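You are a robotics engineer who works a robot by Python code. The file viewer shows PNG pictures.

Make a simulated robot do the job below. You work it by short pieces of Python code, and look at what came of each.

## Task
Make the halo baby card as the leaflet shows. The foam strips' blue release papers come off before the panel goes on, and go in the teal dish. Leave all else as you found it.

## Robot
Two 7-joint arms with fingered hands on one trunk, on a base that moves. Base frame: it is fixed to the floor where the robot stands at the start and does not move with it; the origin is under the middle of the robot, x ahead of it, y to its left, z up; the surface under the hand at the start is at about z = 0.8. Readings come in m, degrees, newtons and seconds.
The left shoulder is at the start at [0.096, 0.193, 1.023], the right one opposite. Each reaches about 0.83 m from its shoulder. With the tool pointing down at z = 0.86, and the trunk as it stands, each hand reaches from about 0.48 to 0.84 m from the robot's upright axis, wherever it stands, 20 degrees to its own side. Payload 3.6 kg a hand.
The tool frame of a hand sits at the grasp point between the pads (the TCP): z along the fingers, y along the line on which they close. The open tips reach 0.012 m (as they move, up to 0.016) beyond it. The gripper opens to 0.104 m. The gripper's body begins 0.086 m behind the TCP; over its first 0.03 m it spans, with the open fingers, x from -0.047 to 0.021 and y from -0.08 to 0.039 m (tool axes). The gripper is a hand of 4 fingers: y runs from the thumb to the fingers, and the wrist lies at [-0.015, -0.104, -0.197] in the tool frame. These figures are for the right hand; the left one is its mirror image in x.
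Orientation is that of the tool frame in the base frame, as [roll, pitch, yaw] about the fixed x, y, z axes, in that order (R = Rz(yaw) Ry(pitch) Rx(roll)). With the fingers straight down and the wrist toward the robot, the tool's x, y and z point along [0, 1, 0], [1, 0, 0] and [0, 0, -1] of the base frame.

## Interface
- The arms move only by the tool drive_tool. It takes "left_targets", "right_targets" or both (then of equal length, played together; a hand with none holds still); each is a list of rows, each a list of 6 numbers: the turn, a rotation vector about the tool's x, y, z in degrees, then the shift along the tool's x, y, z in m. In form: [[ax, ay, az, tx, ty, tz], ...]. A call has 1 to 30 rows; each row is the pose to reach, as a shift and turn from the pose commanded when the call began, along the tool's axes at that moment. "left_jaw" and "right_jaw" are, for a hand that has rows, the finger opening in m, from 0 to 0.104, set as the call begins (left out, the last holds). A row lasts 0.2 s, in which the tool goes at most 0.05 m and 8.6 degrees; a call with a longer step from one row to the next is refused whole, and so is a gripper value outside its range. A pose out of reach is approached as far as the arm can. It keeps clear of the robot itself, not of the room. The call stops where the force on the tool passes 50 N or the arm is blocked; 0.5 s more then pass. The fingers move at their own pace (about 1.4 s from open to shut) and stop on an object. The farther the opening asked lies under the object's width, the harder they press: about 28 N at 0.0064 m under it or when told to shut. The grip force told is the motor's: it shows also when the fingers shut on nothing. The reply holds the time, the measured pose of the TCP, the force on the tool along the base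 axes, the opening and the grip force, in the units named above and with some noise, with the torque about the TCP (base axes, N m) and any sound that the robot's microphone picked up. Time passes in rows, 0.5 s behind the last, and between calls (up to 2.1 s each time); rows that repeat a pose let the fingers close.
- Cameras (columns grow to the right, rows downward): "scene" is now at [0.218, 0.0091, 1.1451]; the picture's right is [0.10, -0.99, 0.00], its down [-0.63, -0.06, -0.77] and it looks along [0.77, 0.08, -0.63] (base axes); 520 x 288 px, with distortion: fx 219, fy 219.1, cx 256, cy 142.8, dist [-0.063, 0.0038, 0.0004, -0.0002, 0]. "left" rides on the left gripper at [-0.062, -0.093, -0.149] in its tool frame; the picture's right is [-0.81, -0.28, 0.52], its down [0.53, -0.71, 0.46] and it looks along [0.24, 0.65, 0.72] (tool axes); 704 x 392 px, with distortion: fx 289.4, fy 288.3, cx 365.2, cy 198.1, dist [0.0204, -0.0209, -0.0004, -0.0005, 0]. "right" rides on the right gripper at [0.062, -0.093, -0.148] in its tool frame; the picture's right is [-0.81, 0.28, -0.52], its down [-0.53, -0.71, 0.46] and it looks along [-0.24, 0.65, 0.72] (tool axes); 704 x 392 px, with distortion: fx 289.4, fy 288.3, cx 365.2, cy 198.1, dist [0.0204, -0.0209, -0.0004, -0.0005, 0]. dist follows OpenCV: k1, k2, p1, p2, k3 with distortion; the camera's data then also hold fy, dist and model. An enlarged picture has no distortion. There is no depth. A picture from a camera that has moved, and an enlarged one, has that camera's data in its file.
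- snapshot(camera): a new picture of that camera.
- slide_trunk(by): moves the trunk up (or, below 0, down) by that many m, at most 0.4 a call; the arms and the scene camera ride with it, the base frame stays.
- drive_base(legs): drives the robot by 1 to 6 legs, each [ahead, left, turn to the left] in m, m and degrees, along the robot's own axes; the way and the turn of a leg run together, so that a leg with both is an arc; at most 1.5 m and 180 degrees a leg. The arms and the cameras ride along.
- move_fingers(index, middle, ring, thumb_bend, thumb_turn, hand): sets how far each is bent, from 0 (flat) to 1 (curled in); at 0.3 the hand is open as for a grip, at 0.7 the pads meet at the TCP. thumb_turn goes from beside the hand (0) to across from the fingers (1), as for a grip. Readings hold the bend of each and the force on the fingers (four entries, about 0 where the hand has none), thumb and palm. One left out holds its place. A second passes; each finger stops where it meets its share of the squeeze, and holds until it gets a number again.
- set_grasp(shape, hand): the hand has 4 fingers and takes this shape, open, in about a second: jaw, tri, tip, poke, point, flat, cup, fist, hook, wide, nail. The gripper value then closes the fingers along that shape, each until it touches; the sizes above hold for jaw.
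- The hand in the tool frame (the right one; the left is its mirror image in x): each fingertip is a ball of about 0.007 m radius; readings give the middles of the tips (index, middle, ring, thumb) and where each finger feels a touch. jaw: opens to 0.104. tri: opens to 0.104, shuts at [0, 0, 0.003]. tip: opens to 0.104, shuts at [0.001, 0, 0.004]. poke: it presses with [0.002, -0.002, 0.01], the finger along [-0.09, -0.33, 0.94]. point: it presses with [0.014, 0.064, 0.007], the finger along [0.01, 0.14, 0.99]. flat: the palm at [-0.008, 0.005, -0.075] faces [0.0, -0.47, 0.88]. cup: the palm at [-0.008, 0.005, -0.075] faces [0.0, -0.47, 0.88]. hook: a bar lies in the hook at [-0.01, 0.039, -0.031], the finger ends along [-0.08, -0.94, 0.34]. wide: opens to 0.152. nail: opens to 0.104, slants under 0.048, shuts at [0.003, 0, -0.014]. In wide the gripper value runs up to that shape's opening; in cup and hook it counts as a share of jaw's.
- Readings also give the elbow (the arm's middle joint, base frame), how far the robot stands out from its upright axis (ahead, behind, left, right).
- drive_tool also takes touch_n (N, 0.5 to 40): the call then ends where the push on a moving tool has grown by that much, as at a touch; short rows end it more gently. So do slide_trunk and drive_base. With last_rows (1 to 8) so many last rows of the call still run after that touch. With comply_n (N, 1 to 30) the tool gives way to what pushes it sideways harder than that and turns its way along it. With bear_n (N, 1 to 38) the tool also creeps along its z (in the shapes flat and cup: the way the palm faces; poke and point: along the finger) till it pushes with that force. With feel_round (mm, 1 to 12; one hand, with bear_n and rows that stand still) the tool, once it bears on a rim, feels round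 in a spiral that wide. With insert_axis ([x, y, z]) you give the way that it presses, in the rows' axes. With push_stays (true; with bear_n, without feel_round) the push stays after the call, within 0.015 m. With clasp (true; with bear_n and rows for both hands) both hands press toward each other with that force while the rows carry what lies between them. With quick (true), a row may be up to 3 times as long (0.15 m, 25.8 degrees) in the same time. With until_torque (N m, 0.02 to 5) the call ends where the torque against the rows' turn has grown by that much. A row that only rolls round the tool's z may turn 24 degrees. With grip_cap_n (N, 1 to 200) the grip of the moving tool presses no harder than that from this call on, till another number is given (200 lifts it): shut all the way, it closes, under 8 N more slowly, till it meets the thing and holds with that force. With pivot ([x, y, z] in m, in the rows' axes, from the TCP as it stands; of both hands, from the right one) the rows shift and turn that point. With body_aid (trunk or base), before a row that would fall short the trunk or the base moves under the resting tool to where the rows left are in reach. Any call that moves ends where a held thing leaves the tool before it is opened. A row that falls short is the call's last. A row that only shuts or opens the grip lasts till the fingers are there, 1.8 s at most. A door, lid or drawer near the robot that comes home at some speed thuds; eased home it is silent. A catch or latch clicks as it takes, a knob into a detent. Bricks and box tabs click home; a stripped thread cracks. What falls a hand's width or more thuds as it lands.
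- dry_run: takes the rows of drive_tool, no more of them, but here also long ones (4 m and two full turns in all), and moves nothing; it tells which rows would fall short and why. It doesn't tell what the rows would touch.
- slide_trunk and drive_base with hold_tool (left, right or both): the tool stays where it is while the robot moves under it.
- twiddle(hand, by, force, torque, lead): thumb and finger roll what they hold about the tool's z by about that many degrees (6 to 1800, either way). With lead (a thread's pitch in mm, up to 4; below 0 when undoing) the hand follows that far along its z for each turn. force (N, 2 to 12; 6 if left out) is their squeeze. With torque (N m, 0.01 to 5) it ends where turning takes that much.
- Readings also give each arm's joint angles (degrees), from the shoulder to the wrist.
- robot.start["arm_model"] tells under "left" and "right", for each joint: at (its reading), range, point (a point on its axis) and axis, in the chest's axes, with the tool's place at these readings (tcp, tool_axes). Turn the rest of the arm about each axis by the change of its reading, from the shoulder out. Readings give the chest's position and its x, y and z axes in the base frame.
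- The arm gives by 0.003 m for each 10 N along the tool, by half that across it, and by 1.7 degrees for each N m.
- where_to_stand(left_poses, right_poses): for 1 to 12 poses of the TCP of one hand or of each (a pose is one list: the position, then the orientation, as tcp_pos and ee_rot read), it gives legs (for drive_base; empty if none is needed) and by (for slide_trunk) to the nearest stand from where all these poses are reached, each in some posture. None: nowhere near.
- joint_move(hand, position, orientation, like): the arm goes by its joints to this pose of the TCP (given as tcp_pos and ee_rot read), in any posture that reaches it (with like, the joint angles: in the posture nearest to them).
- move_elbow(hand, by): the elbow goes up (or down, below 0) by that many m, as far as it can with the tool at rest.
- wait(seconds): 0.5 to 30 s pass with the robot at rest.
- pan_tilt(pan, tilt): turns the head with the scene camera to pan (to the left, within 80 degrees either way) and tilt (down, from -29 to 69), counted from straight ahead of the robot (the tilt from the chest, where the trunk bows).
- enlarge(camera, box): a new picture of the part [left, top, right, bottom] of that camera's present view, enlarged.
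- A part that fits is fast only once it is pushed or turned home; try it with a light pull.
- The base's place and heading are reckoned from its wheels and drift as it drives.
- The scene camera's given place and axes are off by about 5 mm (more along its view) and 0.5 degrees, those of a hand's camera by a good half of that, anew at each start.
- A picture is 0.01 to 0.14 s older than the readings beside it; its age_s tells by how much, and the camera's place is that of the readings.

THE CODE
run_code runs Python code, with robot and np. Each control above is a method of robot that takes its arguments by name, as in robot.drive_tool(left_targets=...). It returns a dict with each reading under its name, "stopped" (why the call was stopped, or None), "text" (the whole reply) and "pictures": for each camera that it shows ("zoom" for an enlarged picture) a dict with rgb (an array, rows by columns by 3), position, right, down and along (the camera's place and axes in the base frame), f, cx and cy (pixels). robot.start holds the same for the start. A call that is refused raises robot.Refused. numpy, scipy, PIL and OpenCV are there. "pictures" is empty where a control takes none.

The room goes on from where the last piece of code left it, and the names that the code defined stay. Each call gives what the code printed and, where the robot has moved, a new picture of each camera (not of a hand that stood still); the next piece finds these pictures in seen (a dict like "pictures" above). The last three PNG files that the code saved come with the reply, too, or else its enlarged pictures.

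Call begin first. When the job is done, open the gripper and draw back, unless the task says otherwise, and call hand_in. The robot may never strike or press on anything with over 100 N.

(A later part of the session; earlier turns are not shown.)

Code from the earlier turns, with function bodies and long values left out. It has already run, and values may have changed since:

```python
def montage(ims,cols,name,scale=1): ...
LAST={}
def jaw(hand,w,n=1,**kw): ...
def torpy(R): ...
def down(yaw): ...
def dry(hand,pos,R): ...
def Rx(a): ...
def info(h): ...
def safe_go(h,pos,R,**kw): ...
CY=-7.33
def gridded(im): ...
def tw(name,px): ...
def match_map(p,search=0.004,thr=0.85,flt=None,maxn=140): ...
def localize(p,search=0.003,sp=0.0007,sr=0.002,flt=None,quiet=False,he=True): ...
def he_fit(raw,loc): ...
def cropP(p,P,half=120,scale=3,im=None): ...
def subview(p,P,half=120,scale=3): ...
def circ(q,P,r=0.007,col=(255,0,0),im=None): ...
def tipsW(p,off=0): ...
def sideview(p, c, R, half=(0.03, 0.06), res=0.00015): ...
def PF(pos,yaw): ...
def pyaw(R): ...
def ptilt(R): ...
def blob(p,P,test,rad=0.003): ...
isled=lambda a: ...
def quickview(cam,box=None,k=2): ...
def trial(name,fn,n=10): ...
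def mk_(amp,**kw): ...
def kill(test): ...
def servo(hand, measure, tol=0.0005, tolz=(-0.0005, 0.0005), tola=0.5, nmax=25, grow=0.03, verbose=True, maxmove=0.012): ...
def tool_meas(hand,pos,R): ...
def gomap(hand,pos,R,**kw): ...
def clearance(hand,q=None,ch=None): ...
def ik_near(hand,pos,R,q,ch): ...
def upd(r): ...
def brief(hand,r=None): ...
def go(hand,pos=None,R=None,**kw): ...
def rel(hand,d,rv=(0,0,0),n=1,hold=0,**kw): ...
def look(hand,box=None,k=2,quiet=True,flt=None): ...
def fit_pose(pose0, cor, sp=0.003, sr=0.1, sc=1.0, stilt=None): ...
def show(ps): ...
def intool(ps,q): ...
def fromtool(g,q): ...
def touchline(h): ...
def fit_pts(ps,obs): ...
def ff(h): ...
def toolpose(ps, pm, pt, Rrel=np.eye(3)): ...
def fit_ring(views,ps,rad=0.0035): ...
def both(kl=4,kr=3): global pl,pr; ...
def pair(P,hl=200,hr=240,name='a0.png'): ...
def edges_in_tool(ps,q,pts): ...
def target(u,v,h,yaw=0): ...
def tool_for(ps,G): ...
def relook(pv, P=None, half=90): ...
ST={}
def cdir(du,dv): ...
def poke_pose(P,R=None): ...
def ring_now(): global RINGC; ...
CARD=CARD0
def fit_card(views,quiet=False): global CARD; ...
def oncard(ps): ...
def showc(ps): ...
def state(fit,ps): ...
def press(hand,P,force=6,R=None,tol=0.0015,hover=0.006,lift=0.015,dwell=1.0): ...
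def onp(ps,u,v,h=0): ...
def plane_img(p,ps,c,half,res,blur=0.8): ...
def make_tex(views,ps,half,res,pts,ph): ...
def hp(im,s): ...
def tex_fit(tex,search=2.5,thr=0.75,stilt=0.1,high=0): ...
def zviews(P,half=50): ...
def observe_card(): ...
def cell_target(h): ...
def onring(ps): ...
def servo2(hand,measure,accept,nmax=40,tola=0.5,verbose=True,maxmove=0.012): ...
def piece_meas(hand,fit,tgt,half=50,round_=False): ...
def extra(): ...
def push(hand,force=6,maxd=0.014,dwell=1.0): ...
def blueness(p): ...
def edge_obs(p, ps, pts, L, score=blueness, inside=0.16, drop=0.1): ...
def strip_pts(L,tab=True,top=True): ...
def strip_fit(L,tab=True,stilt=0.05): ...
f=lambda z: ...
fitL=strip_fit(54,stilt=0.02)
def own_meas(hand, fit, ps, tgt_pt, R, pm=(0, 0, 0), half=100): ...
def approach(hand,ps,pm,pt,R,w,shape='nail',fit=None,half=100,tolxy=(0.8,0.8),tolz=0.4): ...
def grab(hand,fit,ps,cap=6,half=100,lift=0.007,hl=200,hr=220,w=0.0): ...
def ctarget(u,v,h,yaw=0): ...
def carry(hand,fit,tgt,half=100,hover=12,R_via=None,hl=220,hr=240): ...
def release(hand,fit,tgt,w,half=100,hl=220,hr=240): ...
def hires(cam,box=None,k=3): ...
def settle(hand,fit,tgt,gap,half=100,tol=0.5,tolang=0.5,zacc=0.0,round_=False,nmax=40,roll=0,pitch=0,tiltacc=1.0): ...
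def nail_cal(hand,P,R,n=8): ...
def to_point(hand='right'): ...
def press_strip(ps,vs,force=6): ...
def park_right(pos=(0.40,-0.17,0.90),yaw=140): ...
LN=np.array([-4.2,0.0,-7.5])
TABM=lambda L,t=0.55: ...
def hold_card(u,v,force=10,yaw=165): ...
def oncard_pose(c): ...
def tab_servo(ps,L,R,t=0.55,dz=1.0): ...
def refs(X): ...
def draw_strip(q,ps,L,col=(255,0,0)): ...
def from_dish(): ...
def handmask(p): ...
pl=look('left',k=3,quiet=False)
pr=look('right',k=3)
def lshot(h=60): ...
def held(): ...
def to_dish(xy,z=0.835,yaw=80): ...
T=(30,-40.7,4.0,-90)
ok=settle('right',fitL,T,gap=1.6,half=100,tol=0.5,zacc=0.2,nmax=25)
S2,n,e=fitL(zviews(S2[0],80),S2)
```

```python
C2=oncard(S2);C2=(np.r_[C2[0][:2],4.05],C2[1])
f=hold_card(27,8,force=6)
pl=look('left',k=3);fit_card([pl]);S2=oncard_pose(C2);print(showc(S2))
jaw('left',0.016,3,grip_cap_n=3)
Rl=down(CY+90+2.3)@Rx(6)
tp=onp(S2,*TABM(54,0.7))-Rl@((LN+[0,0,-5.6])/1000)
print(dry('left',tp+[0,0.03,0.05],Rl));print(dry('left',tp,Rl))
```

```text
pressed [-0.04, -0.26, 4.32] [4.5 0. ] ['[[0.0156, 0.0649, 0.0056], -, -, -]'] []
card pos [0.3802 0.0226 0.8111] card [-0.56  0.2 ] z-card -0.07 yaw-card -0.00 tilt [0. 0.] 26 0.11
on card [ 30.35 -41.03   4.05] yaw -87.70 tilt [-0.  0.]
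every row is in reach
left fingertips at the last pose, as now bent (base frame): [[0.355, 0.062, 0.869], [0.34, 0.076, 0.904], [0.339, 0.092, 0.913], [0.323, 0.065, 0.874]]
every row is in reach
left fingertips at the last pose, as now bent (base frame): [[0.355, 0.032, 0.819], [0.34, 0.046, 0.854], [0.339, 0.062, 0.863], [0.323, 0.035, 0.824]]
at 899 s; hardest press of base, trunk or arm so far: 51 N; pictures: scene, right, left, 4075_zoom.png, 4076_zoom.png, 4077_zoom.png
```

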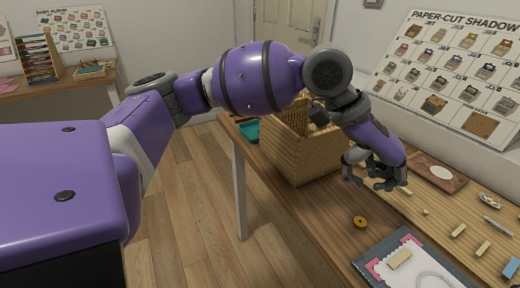

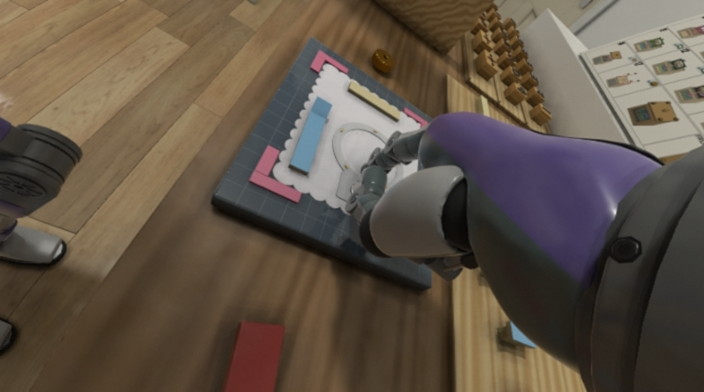

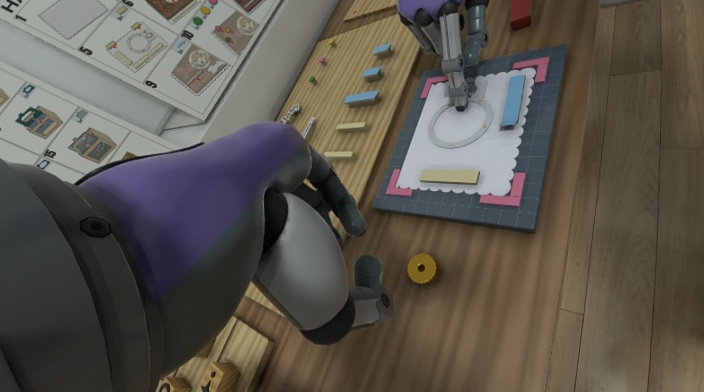

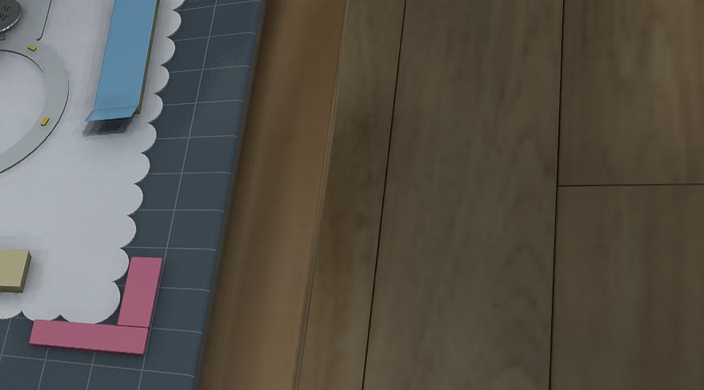

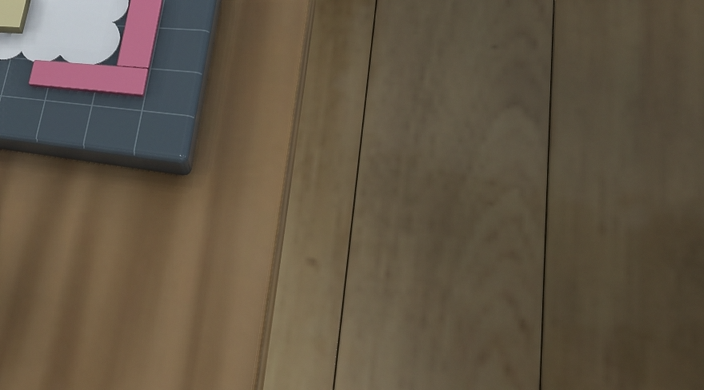

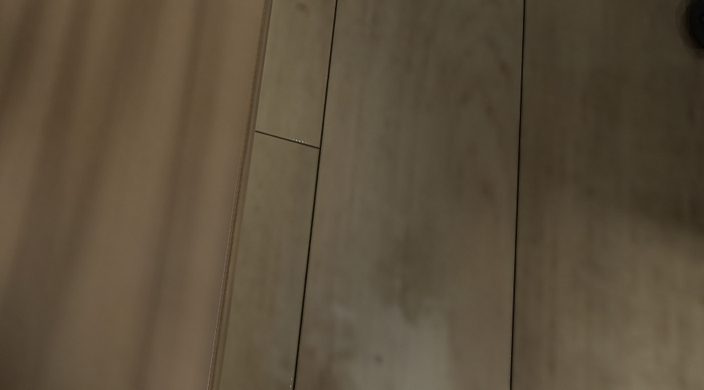

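```python
safe_go('left',tp+[0,0.04,0.06],Rl);info('left')
gomap('left',tp+[0,0,0.03],Rl,touch_n=3);brief('left');brief('right');info('left')
both(3,3)
qs=[subview(p,onp(S2,0,-25),h,400/h) for p,h in ((pl,260),(pr,260))]
for q in qs: draw_strip(q,S2,54)
montage(qs,2,'a0.png')
```

```text
left [115.8, 41.9, -72.7, 137.7, 61.2, -100.9, 83.5] elbow [0.2506, 0.3804, 1.0091] chest [-0.0137, -0.001, 1.0557]
elbow raised; predicted clearance 0.03 -> 0.07
left t=904.4 pos=[0.3368, 0.0354, 0.8395] rot=[-174.1, -0.1, 85.3] F=[0.5, 0.1, -0.2] w=0.0174 gf=0.0 ff=[0.1, 0.0, 0.1, 0.0, 0.1, 0.1]
right t=904.4 pos=[0.3822, -0.0717, 0.8165] rot=[179.5, -0.1, 164.6] F=[0.5, 0.5, 5.5] w=0.0002 gf=0.1 ff=[5.6, 0.0, 0.0, 0.0, 0.0, 0.0]
left [131.6, 34.1, -97.9, 134.3, 59.8, -86.8, 97.6] elbow [0.2741, 0.3445, 1.0805] chest [-0.0147, -0.0003, 1.0653]
at 904 s; hardest press of base, trunk or arm so far: 51 N; pictures: scene, left, a0.png
```

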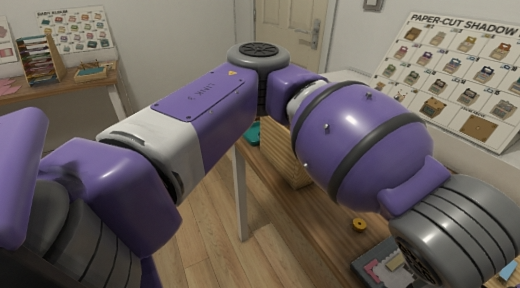

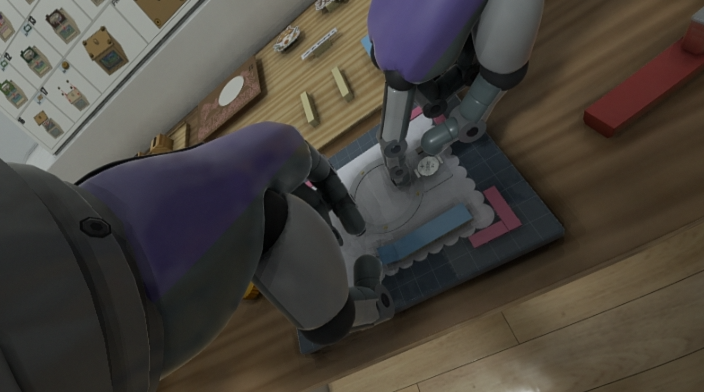

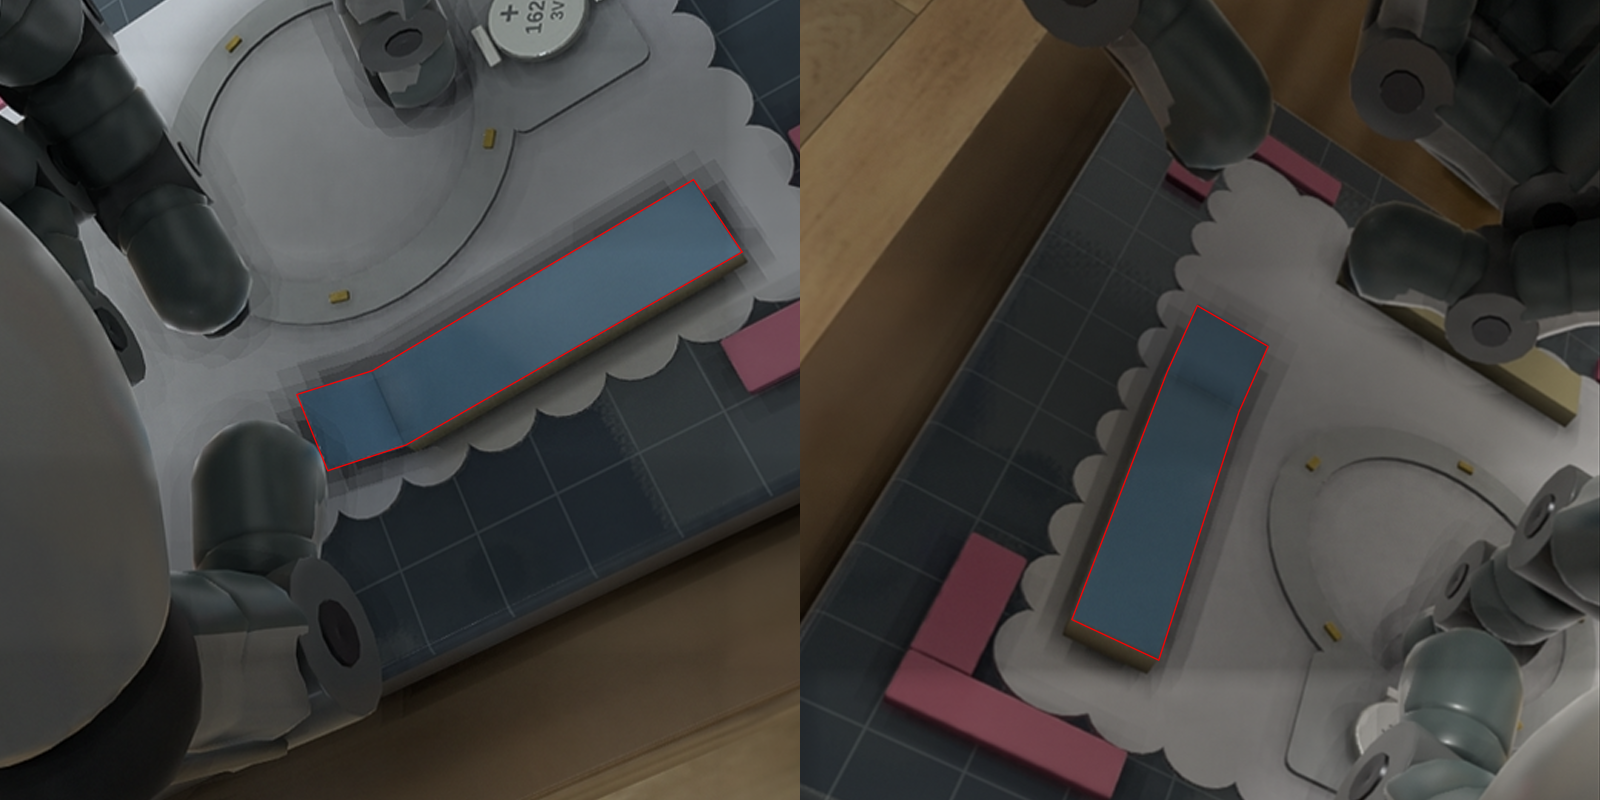

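```python
ok=tab_servo(S2,54,Rl,t=0.7,dz=5.4)
ims=[]
def rshot(P,h=60): ims.append(relook(pr,P,h))
Pt=onp(S2,*TABM(54,0.3))
lshot();rshot(Pt);brief('left')
if ok:
    jaw('left',0.0,12,grip_cap_n=3);brief('left');touchline('left');lshot();rshot(Pt)
    upd(robot.wait(seconds=3));brief('left');touchline('left');lshot();rshot(Pt)
montage(ims,2,'a0.png')
```

```text
0.06864270120793611
   0 [-1.03 -1.43  2.13] [ 0.07 -0.14  0.17] [0. 0.] 0.0
   1 [-1.38  0.01  0.26] [ 0.16 -0.13  0.19] [0.1 0.1] 0.0
   2 [-1.47 -0.    0.28] [ 0.16 -0.15  0.19] [0.  0.1] -0.5
   3 [0.55 0.87 0.58] [ 0.13 -0.13  0.17] [0.1 0. ] 0.3
   4 [ 0.56  0.34 -0.28] [ 0.12 -0.13  0.17] [0.  0.1] 0.4
servo ok after 4 [ 0.56  0.34 -0.28] [ 0.12 -0.13  0.17]
left t=910.1 pos=[0.3383, 0.0347, 0.8089] rot=[-174.1, -0.1, 85.1] F=[-0.3, 0.5, 0.4] w=0.0174 gf=0.1 ff=[0.0, 0.0, 0.0, 0.0, 0.1, 0.0]
left t=913.0 pos=[0.3381, 0.0346, 0.8094] rot=[-174.1, -0.1, 85.2] F=[0.35, -0.38, 0.79] w=0.0078 gf=3.1 ff=[2.5, 0.1, 0.0, 0.1, 2.3, 0.0]
['left_fingertips: [[-0.0029, 0.0099, -0.014], [0.0093, -0.0038, -0.0537], [0.0255, -0.006, -0.06], [-0.0031, -0.0118, -0.0148]]', 'left_touch: [[-0.003, 0.0055, -0.0099], -, -, [-0.0012, -0.0062, -0.01]]']
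left t=916.0 pos=[0.3381, 0.0346, 0.8094] rot=[-174.1, -0.1, 85.2] F=[0.28, -0.81, 1.38] w=0.0078 gf=3.0 ff=[2.5, 0.1, 0.1, 0.0, 2.2, 0.1]
['left_fingertips: [[-0.0029, 0.0099, -0.014], [0.0093, -0.0038, -0.0537], [0.0255, -0.006, -0.06], [-0.0031, -0.0118, -0.0148]]', 'left_touch: [[-0.0026, 0.0052, -0.0096], -, -, [-0.0004, -0.0068, -0.0095]]']
at 916 s; hardest press of base, trunk or arm so far: 51 N; pictures: scene, right, left, a0.png
```

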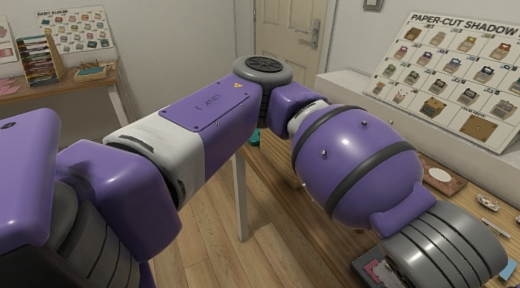

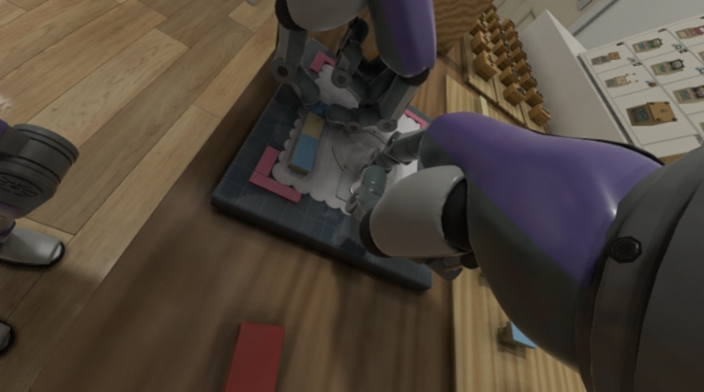

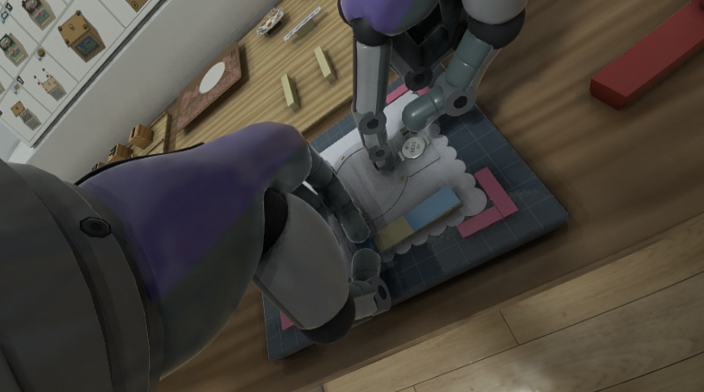

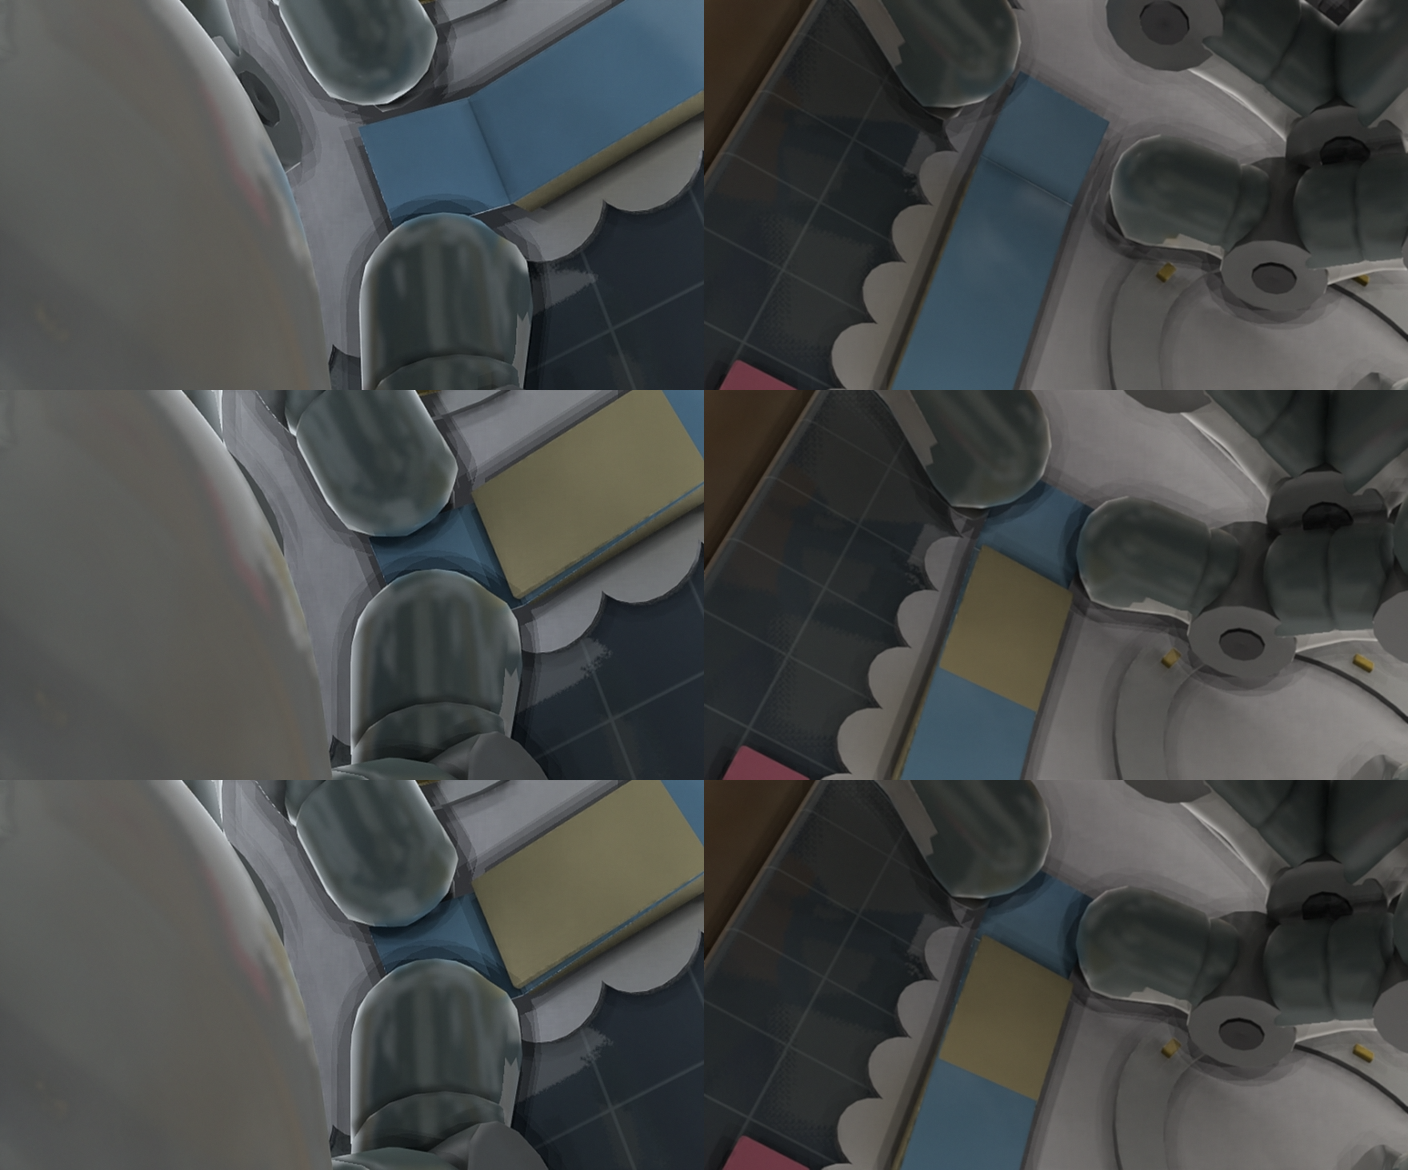

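```python
ims=[]
def st(): print(LAST['clock'],LAST['left_tcp_pos'],LAST['left_grip_width'],ff('left')[[0,4]],LAST['left_force'],[l[11:] for l in LAST['text'].split('\n') if l.startswith('left_touch')],LAST['stopped'],extra())
rel('left',[0,0,0.005],n=5,hold=2);st();lshot();rshot(Pt,80)
rel('left',[0,0,0.008],n=5,hold=2);st();lshot();rshot(Pt,80)
upd(robot.wait(seconds=15));st();lshot();rshot(Pt,80)
montage(ims,2,'a0.png')
```

```text
917.6 [0.3377, 0.0348, 0.8138] 0.0068 [4.  2.9] [-0.1, 0.5, -0.5] [' [[-0.0011, 0.0058, -0.008], -, -, [-0.0047, -0.0069, -0.0092]]'] None []
920.6 [0.3372, 0.0357, 0.8221] 0.0067 [3.6 2.4] [0.8, -0.3, 0.9] [' [[-0.0013, 0.0046, -0.0085], -, -, [-0.0047, -0.007, -0.0095]]'] None []
935.6 [0.3372, 0.0357, 0.822] 0.0067 [3.6 2.5] [0.7, 0.4, -0.2] [' [[-0.0008, 0.0044, -0.0092], -, -, [-0.0051, -0.0065, -0.0087]]'] None []
at 936 s; hardest press of base, trunk or arm so far: 51 N; pictures: scene, right, left, a0.png
```

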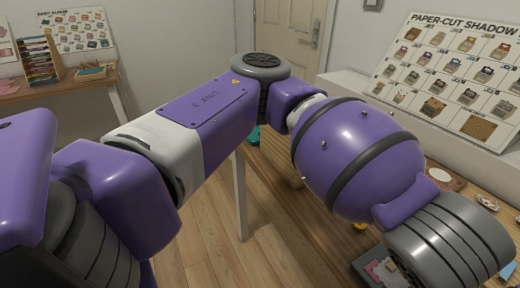

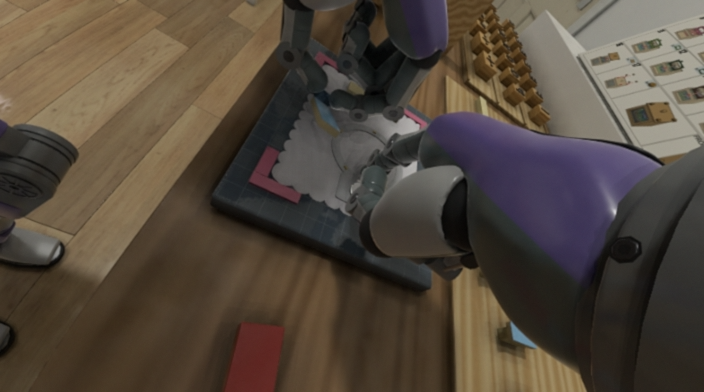

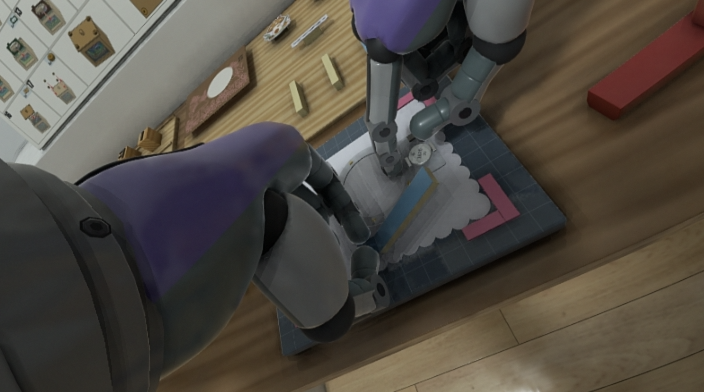

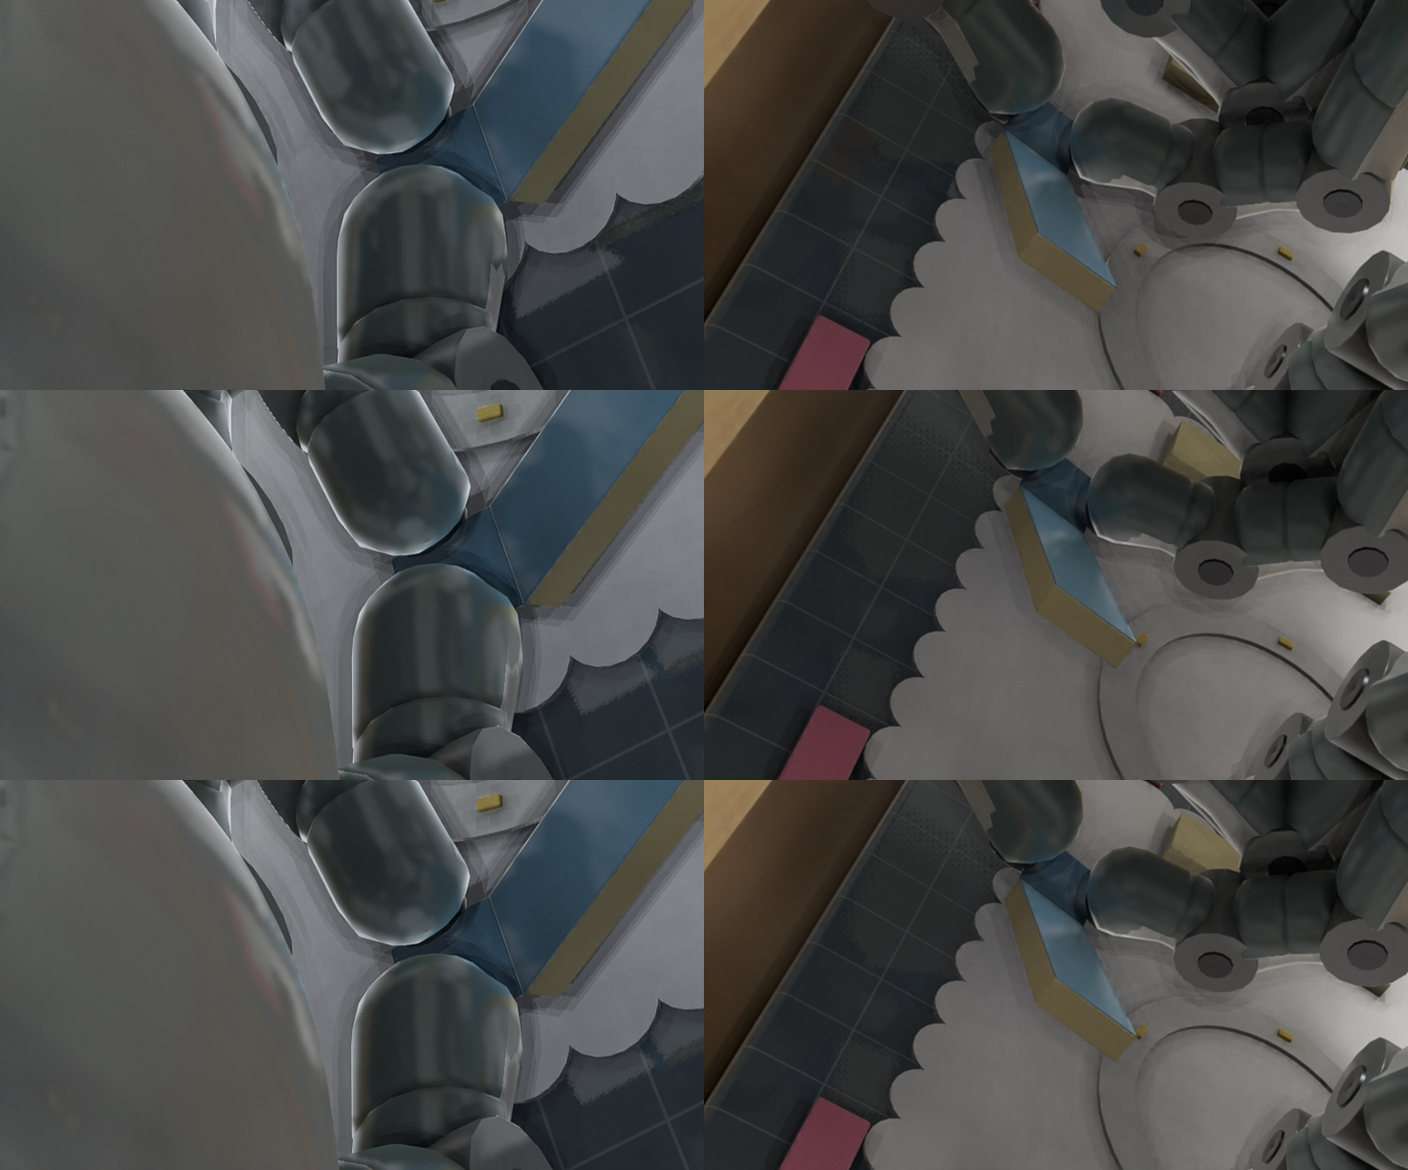

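```python
both(3,3);c,Rq=pl['tcp'];P=c+Rq@np.array([-0.03,0.005,-0.02])
qs=pair(P,200,200);brief('left');brief('right')
```

```text
left t=935.6 pos=[0.3372, 0.0357, 0.822] rot=[-174.1, -0.1, 85.3] F=[0.01, -0.05, 0.0] w=0.0067 gf=2.9 ff=[3.6, 0.0, 0.0, 0.0, 2.5, 0.0]
right t=935.6 pos=[0.3799, -0.0715, 0.817] rot=[179.3, 0.0, 164.6] F=[0.36, 0.19, 6.06] w=0.0 gf=0.0 ff=[6.1, 0.0, 0.0, 0.1, 0.0, 0.0]
at 936 s; hardest press of base, trunk or arm so far: 51 N; pictures: a0.png
```

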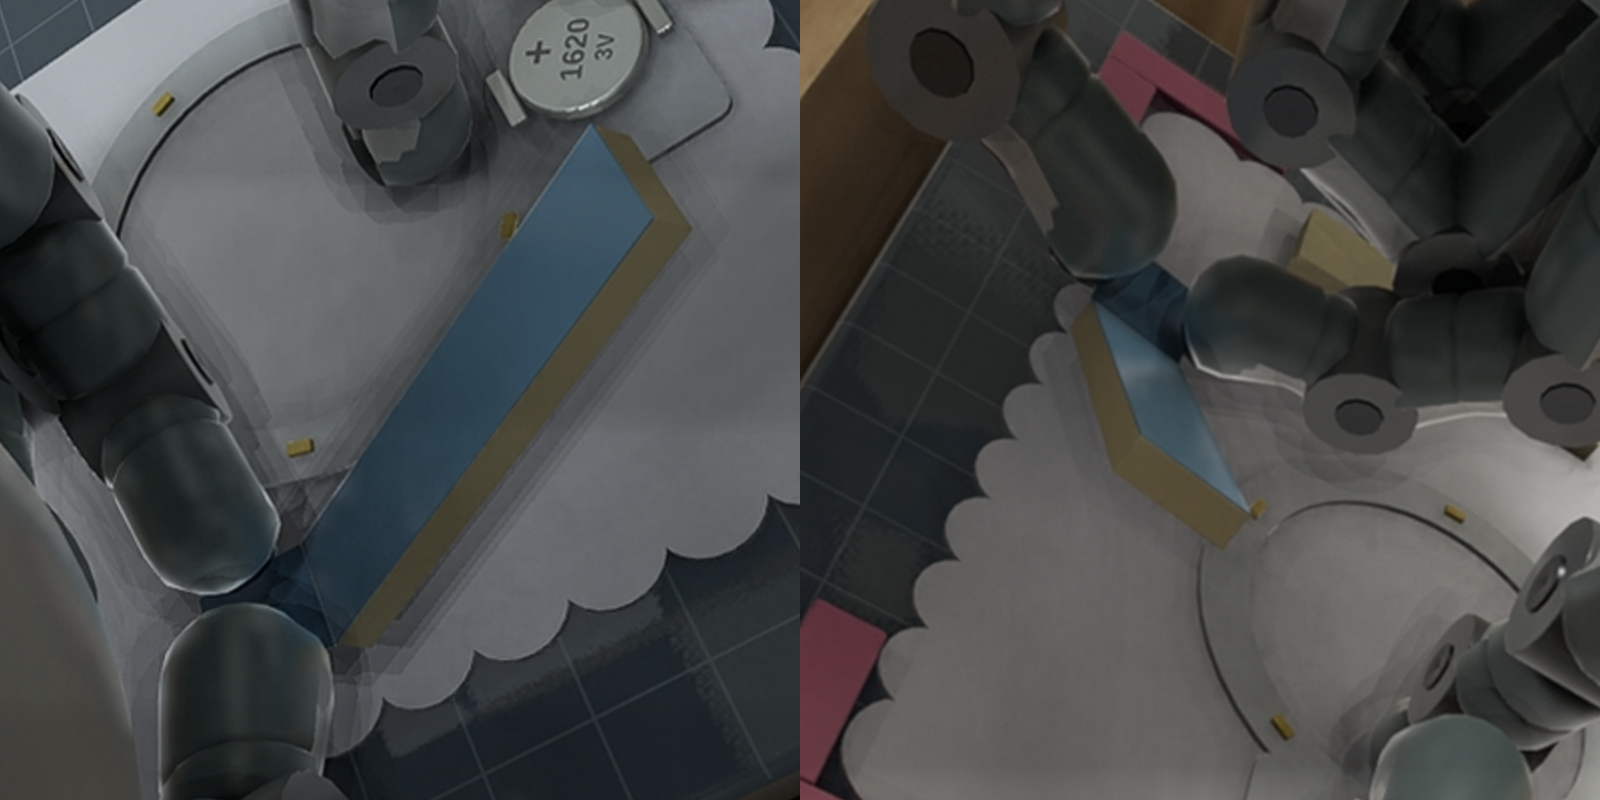

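```python
mm=lambda *a:np.array(a)/1000
obs=[(qs[0],mm(-6.35,27,0),(591,125)),(qs[0],mm(6.35,27,0),(654,218)),(qs[0],mm(-6.35,-27,0),(303,543)),(qs[0],mm(6.35,-27,0),(336,647)),(qs[1],mm(6.35,27,0),(343,437)),(qs[1],mm(-6.35,27,0),(451,514)),(qs[1],mm(6.35,-27,0),(294,304))]
ps,e=fit_pts((S2[0]+[0,0,0.025],S2[1]@Rx(30)),obs);print(showc(ps),e.round(1))
fitLn=strip_fit(54,False,0.2)
ps,n,e=fitLn(zviews(ps[0],100),ps,1.2);print(showc(ps),n,e)
G=intool(ps,pl);print((G[0]*1000).round(1),G[1].round(2))
tp,R=tool_for(ctarget(30,-40.7,5.5,-90),G);print(tp,torpy(R));print(dry('left',tp+[0,0,0.02],R));print(dry('left',tp,R))
for X in [LN,LN+[0,18,0],LN+[0,-18,0],[-3,30,-12],[-3,-30,-14],[-62,-93,-149],[15,-104,-197]]:
    print(X,(CARD[1].T@(tp+R@np.array(X)/1000-CARD[0])*1000).round(1))
```

```text
on card [ 26.89 -40.86  28.77] yaw -80.69 tilt [11.6 28.4] [ 0.2  0.1 -3.7  0.2 -0.1 -0.3  0.2 -4.6 -0.1 -0.   0.4  5.7 -2.6 -3. ]
on card [ 27.15 -41.06  29.18] yaw -80.92 tilt [10.4 28.4] 84 0.0772408545156835
[-35.3   0.4 -21.7] [[-0.01 -0.87  0.49]
 [-1.    0.05  0.06]
 [-0.08 -0.49 -0.87]]
[0.3431 0.0389 0.8149] [175.9626 -29.2178  81.6912]
every row is in reach
left fingertips at the last pose, as now bent (base frame): [[0.35, 0.027, 0.845], [0.334, 0.022, 0.885], [0.333, 0.033, 0.899], [0.331, 0.03, 0.846]]
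every row is in reach
left fingertips at the last pose, as now bent (base frame): [[0.35, 0.027, 0.825], [0.334, 0.022, 0.865], [0.333, 0.033, 0.879], [0.331, 0.03, 0.826]]
[-4.2  0.  -7.5] [ -4.1 -39.5   8.3]
[-4.2 18.  -7.5] [ -3.2 -21.6   9.4]
[ -4.2 -18.   -7.5] [ -5.  -57.5   7.2]
[-3, 30, -12] [ -1.4 -10.   14.6]
[-3, -30, -14] [ -3.5 -69.9  12.7]
[-62, -93, -149] [ 110.3 -144.2   97.6]
[15, -104, -197] [  65.9 -157.8  176.3]
at 936 s; hardest press of base, trunk or arm so far: 51 N; pictures: scene, 4203_zoom.png, 4204_zoom.png
```

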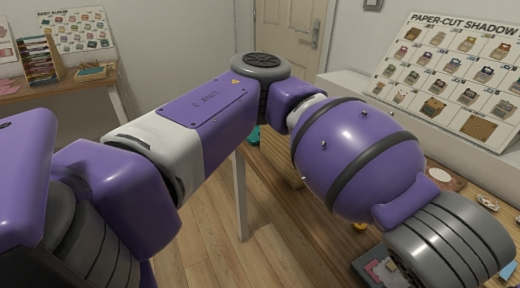

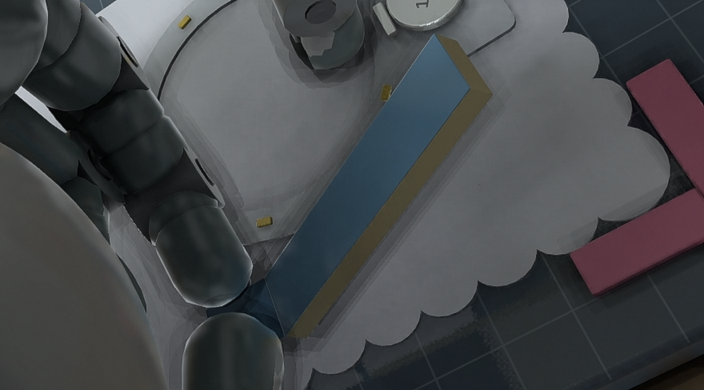

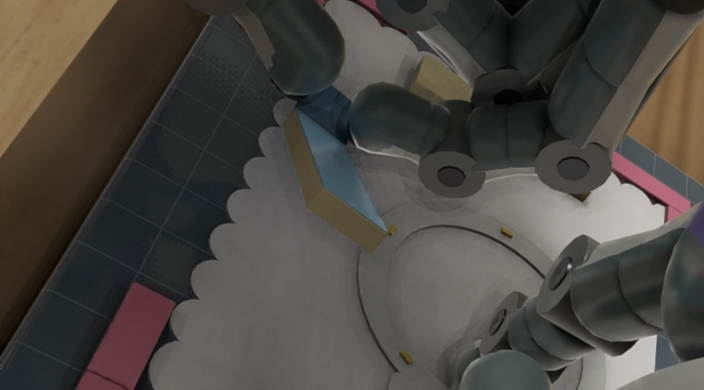

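```python
rel('right',[0.002,-0.002,0.012],n=3);rel('right',[0.025,-0.02,0.03],n=4)
safe_go('right',[0.43,-0.11,0.865],down(165))
ST['G']=G;T=(30,-40.7,4.0,-90)
tp,R=tool_for(ctarget(30,-40.7,22,-90),G);gomap('left',tp,R,step=0.01,astep=3);st();info('left')
both(3,3);fit_card([pl,pr]);ps=fromtool(G,pl);ps,n,e=fitLn(zviews(ps[0],100),ps);print(showc(ps),n,e)
ST['G']=intool(ps,pl);ST['obs']=pr;ST['ps']=ps;print((ST['G'][0]*1000).round(1));qs=pair(ps[0],260,200)
```

```text
941.2 [0.3445, 0.0379, 0.8346] 0.0065 [3.4 2.4] [-0.1, 0.1, -0.4] [' [[-0.0015, 0.0054, -0.0086], -, -, [-0.0056, -0.0068, -0.0094]]'] None []
left [142.7, 10.2, -113.0, 129.7, 59.4, -101.7, 100.3] elbow [0.3049, 0.223, 1.1315] chest [-0.0133, 0.0001, 1.0607]
card pos [0.3797 0.0217 0.811 ] card [ 0.43 -0.25] z-card -0.16 yaw-card 0.03 tilt [ 0. -0.] 31 0.15
on card [ 29.46 -38.86  22.85] yaw -89.98 tilt [ 0.3 -0. ] 114 0.17616762845741757
[-35.3   0.1 -22.1]
at 941 s; hardest press of base, trunk or arm so far: 51 N; pictures: scene, right, left, a0.png
```

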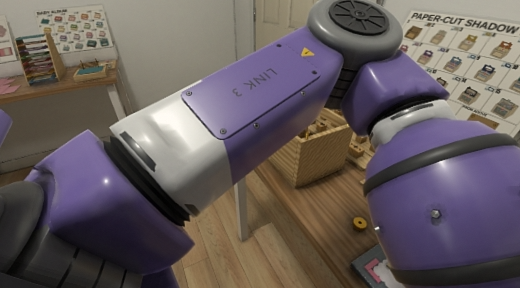

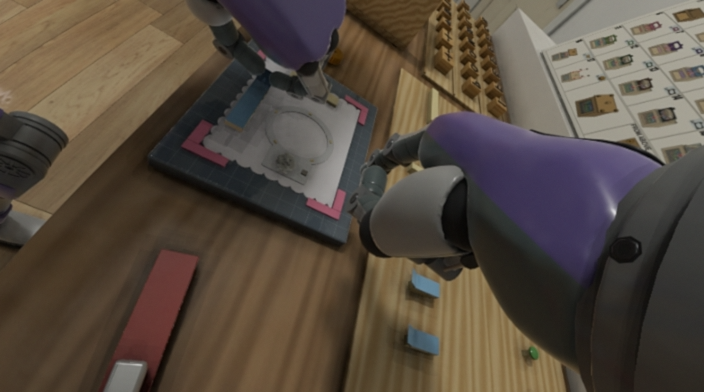

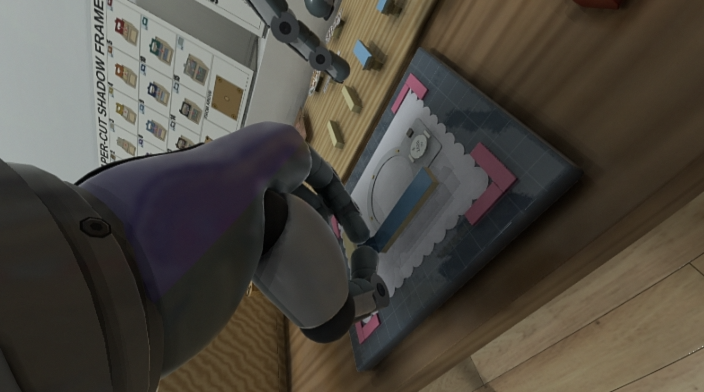

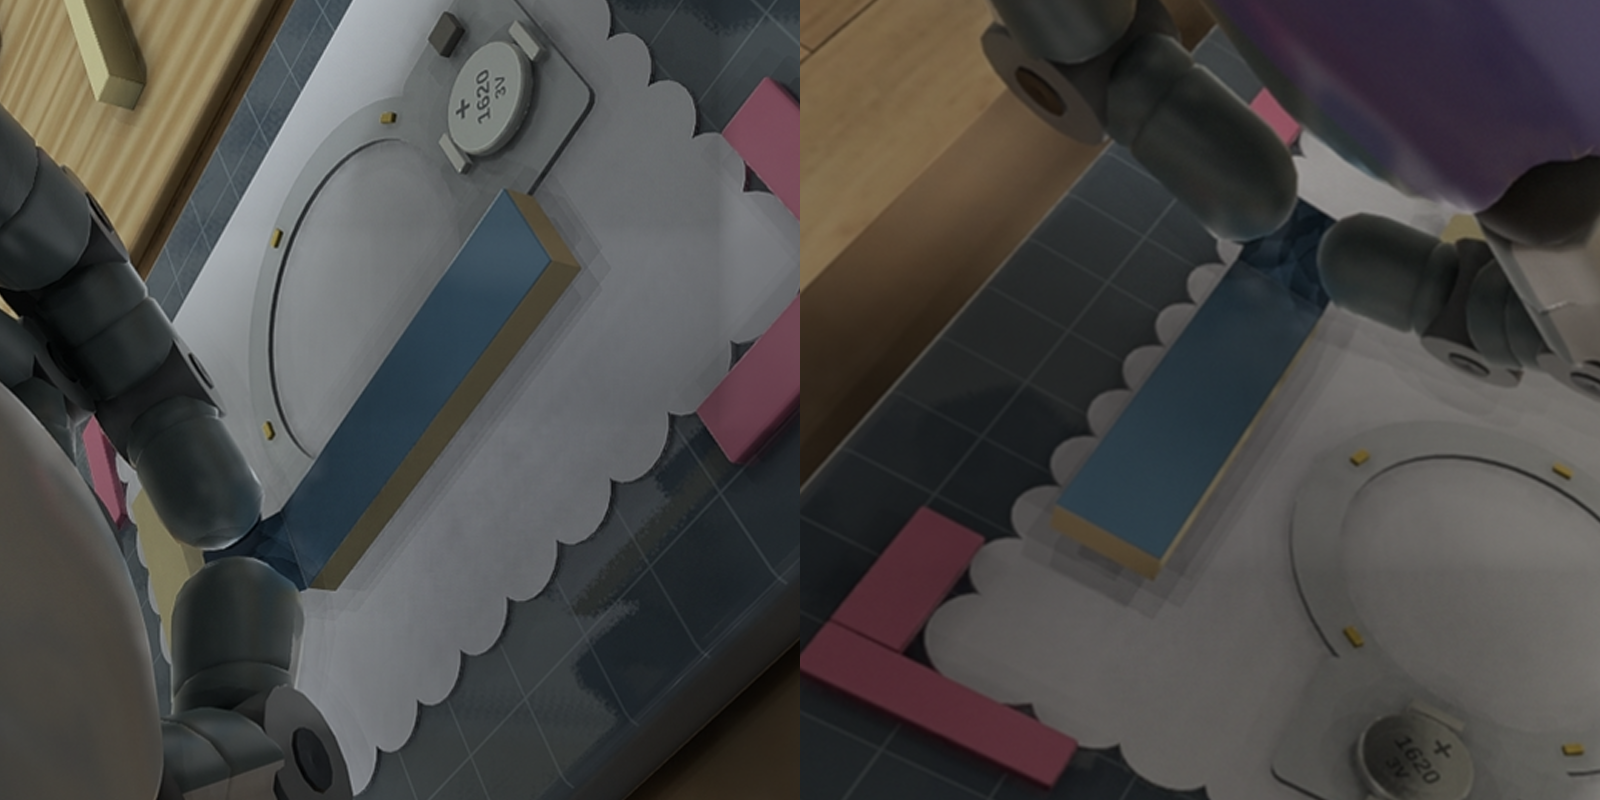

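```python
ok=settle('left',fitLn,T,gap=1.3,half=80,tol=0.45,zacc=-0.2,nmax=35,tolang=0.4);print(showc(ST['ps']),(ST['G'][0]*1000).round(1))
if ok:
    S2=release('left',fitLn,T,0.018,hl=260,hr=200)
else:
    both(3,3);pair(ST['ps'][0],220,240)
```

```text
0 [ 1.15 -0.34  1.46] [0.09 0.29 0.02] [3.5 2.5] -0.1
   1 [0.41 0.21 0.52] [-0.12  0.05  0.06] [3.4 2.5] -0.1
   2 [-0.15 -0.64  0.5 ] [-0.13  0.04  0.04] [3.4 2.4] 0.2
   3 [0.22 0.26 0.47] [-0.1   0.05  0.08] [3.5 2.4] -0.3
   4 [-0.41  0.7   0.38] [-0.12  0.07  0.05] [3.5 2.4] 0.7
   5 [0.2  0.25 0.43] [-0.09  0.05  0.05] [3.5 2.4] -0.3
   6 [-0.49  0.66  0.4 ] [-0.12  0.04  0.06] [3.5 2.4] 0.6
   7 [ 0.25  0.25 -0.56] [-0.08  0.05  0.06] [3.6 2.4] 0.1
servo ok after 7 [ 0.25  0.25 -0.56] [-0.08  0.05  0.06]
on card [ 30.25 -40.45   4.74] yaw -89.94 tilt [0.1 0.2] [-35.3  -0.  -22.3]
before on card [ 30.25 -40.45   4.74] yaw -89.94 tilt [0.1 0.2]
left t=948.6 pos=[0.343, 0.0362, 0.8158] rot=[175.7, -29.0, 81.7] F=[-0.07, 0.18, -0.06] w=0.0183 gf=0.0 ff=[0.0, 0.1, 0.0, 0.0, 0.0, 0.0]
card pos [0.3797 0.0217 0.8111] card [ 0.44 -0.26] z-card -0.09 yaw-card 0.02 tilt [-0.  -0.1] 24 0.17
after on card [ 31.31 -42.56   4.21] yaw -93.89 tilt [-0.2  0.1] 111 0.12
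at 949 s; hardest press of base, trunk or arm so far: 51 N; pictures: scene, left, a0.png
```

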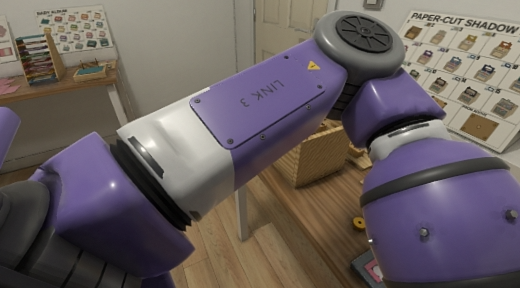

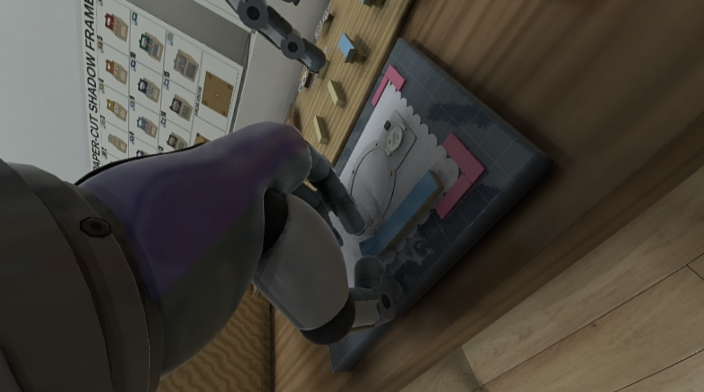

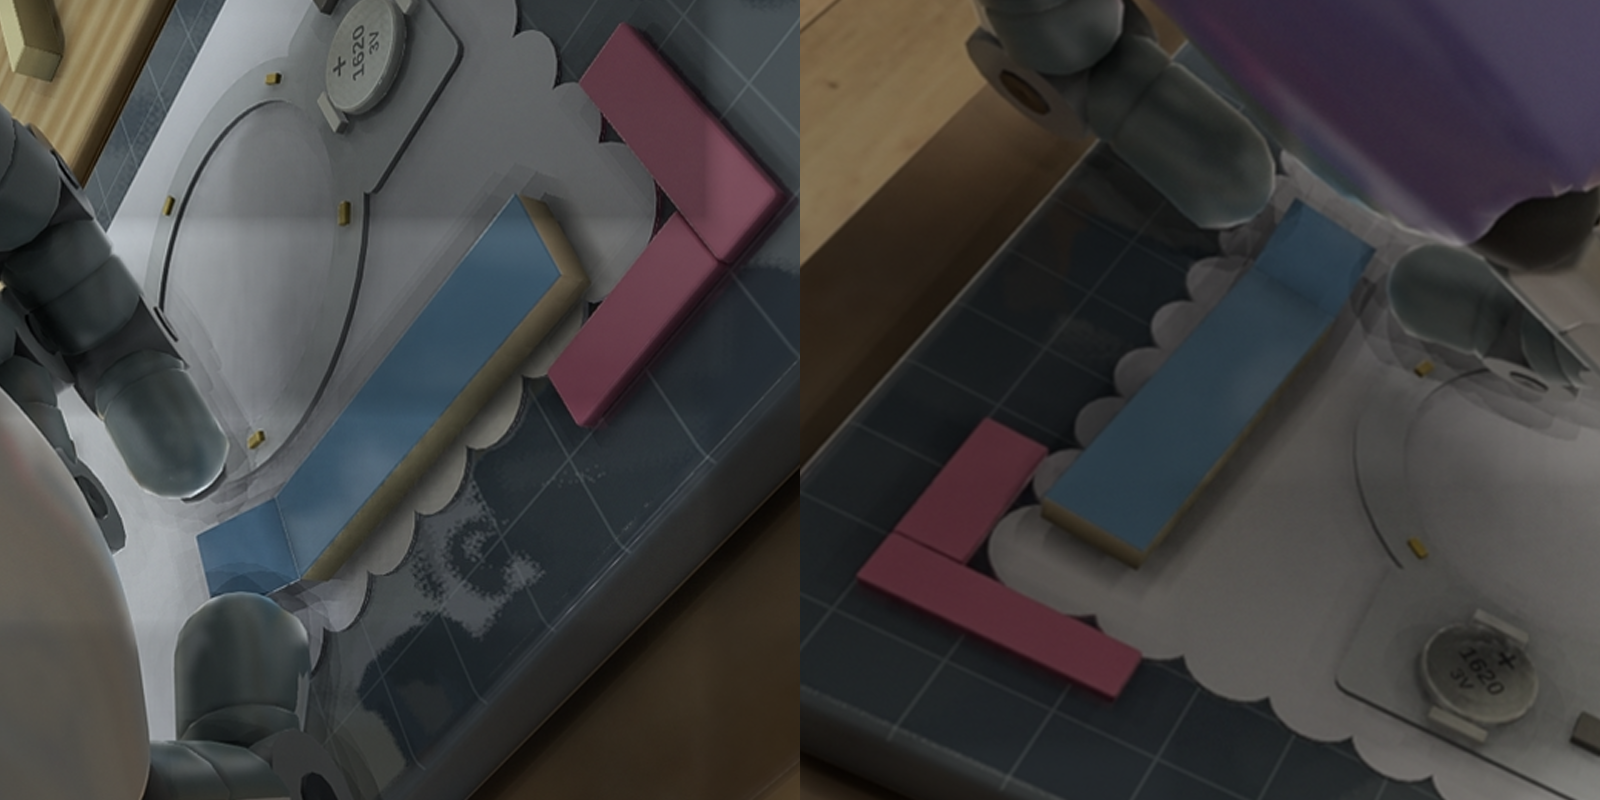

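```python
def meas(fit,ps,half=80,search=3):
    global pl,pr
    ps,n,e=fit(zviews(ps[0],half),ps,search);return ps
for w in (0.012,0.009,0.0):
    jaw('left',w,8,grip_cap_n=3);st();ps=meas(fitLn,S2,search=4);print(w,showc(ps))
both(3,3);fit_card([pl,pr]);pair(ps[0],260,200)
```

```text
951.0 [0.343, 0.0362, 0.8158] 0.0127 [0.1 0.1] [0.2, 0.6, -0.2] [] None []
0.012 on card [ 31.27 -42.53   4.15] yaw -93.92 tilt [-0.1  0.1]
952.8 [0.343, 0.0362, 0.8158] 0.0096 [0.  0.1] [0.6, 0.4, 0.4] [] None []
0.009 on card [ 31.45 -41.68   4.15] yaw -94.60 tilt [-0.1  0.1]
955.0 [0.343, 0.0362, 0.8158] 0.0049 [5.1 4.6] [-0.7, 0.2, -0.1] [' [[-0.0002, 0.0042, -0.0071], -, -, [-0.0048, -0.0077, -0.0076]]'] None []
0.0 on card [ 29.45 -43.57   7.66] yaw -94.82 tilt [-1.9  6.1]
card pos [0.3796 0.0216 0.8111] card [ 0.47 -0.29] z-card -0.08 yaw-card 0.05 tilt [ 0.  -0.1] 25 0.19
at 955 s; hardest press of base, trunk or arm so far: 51 N; pictures: scene, left, a0.png
```

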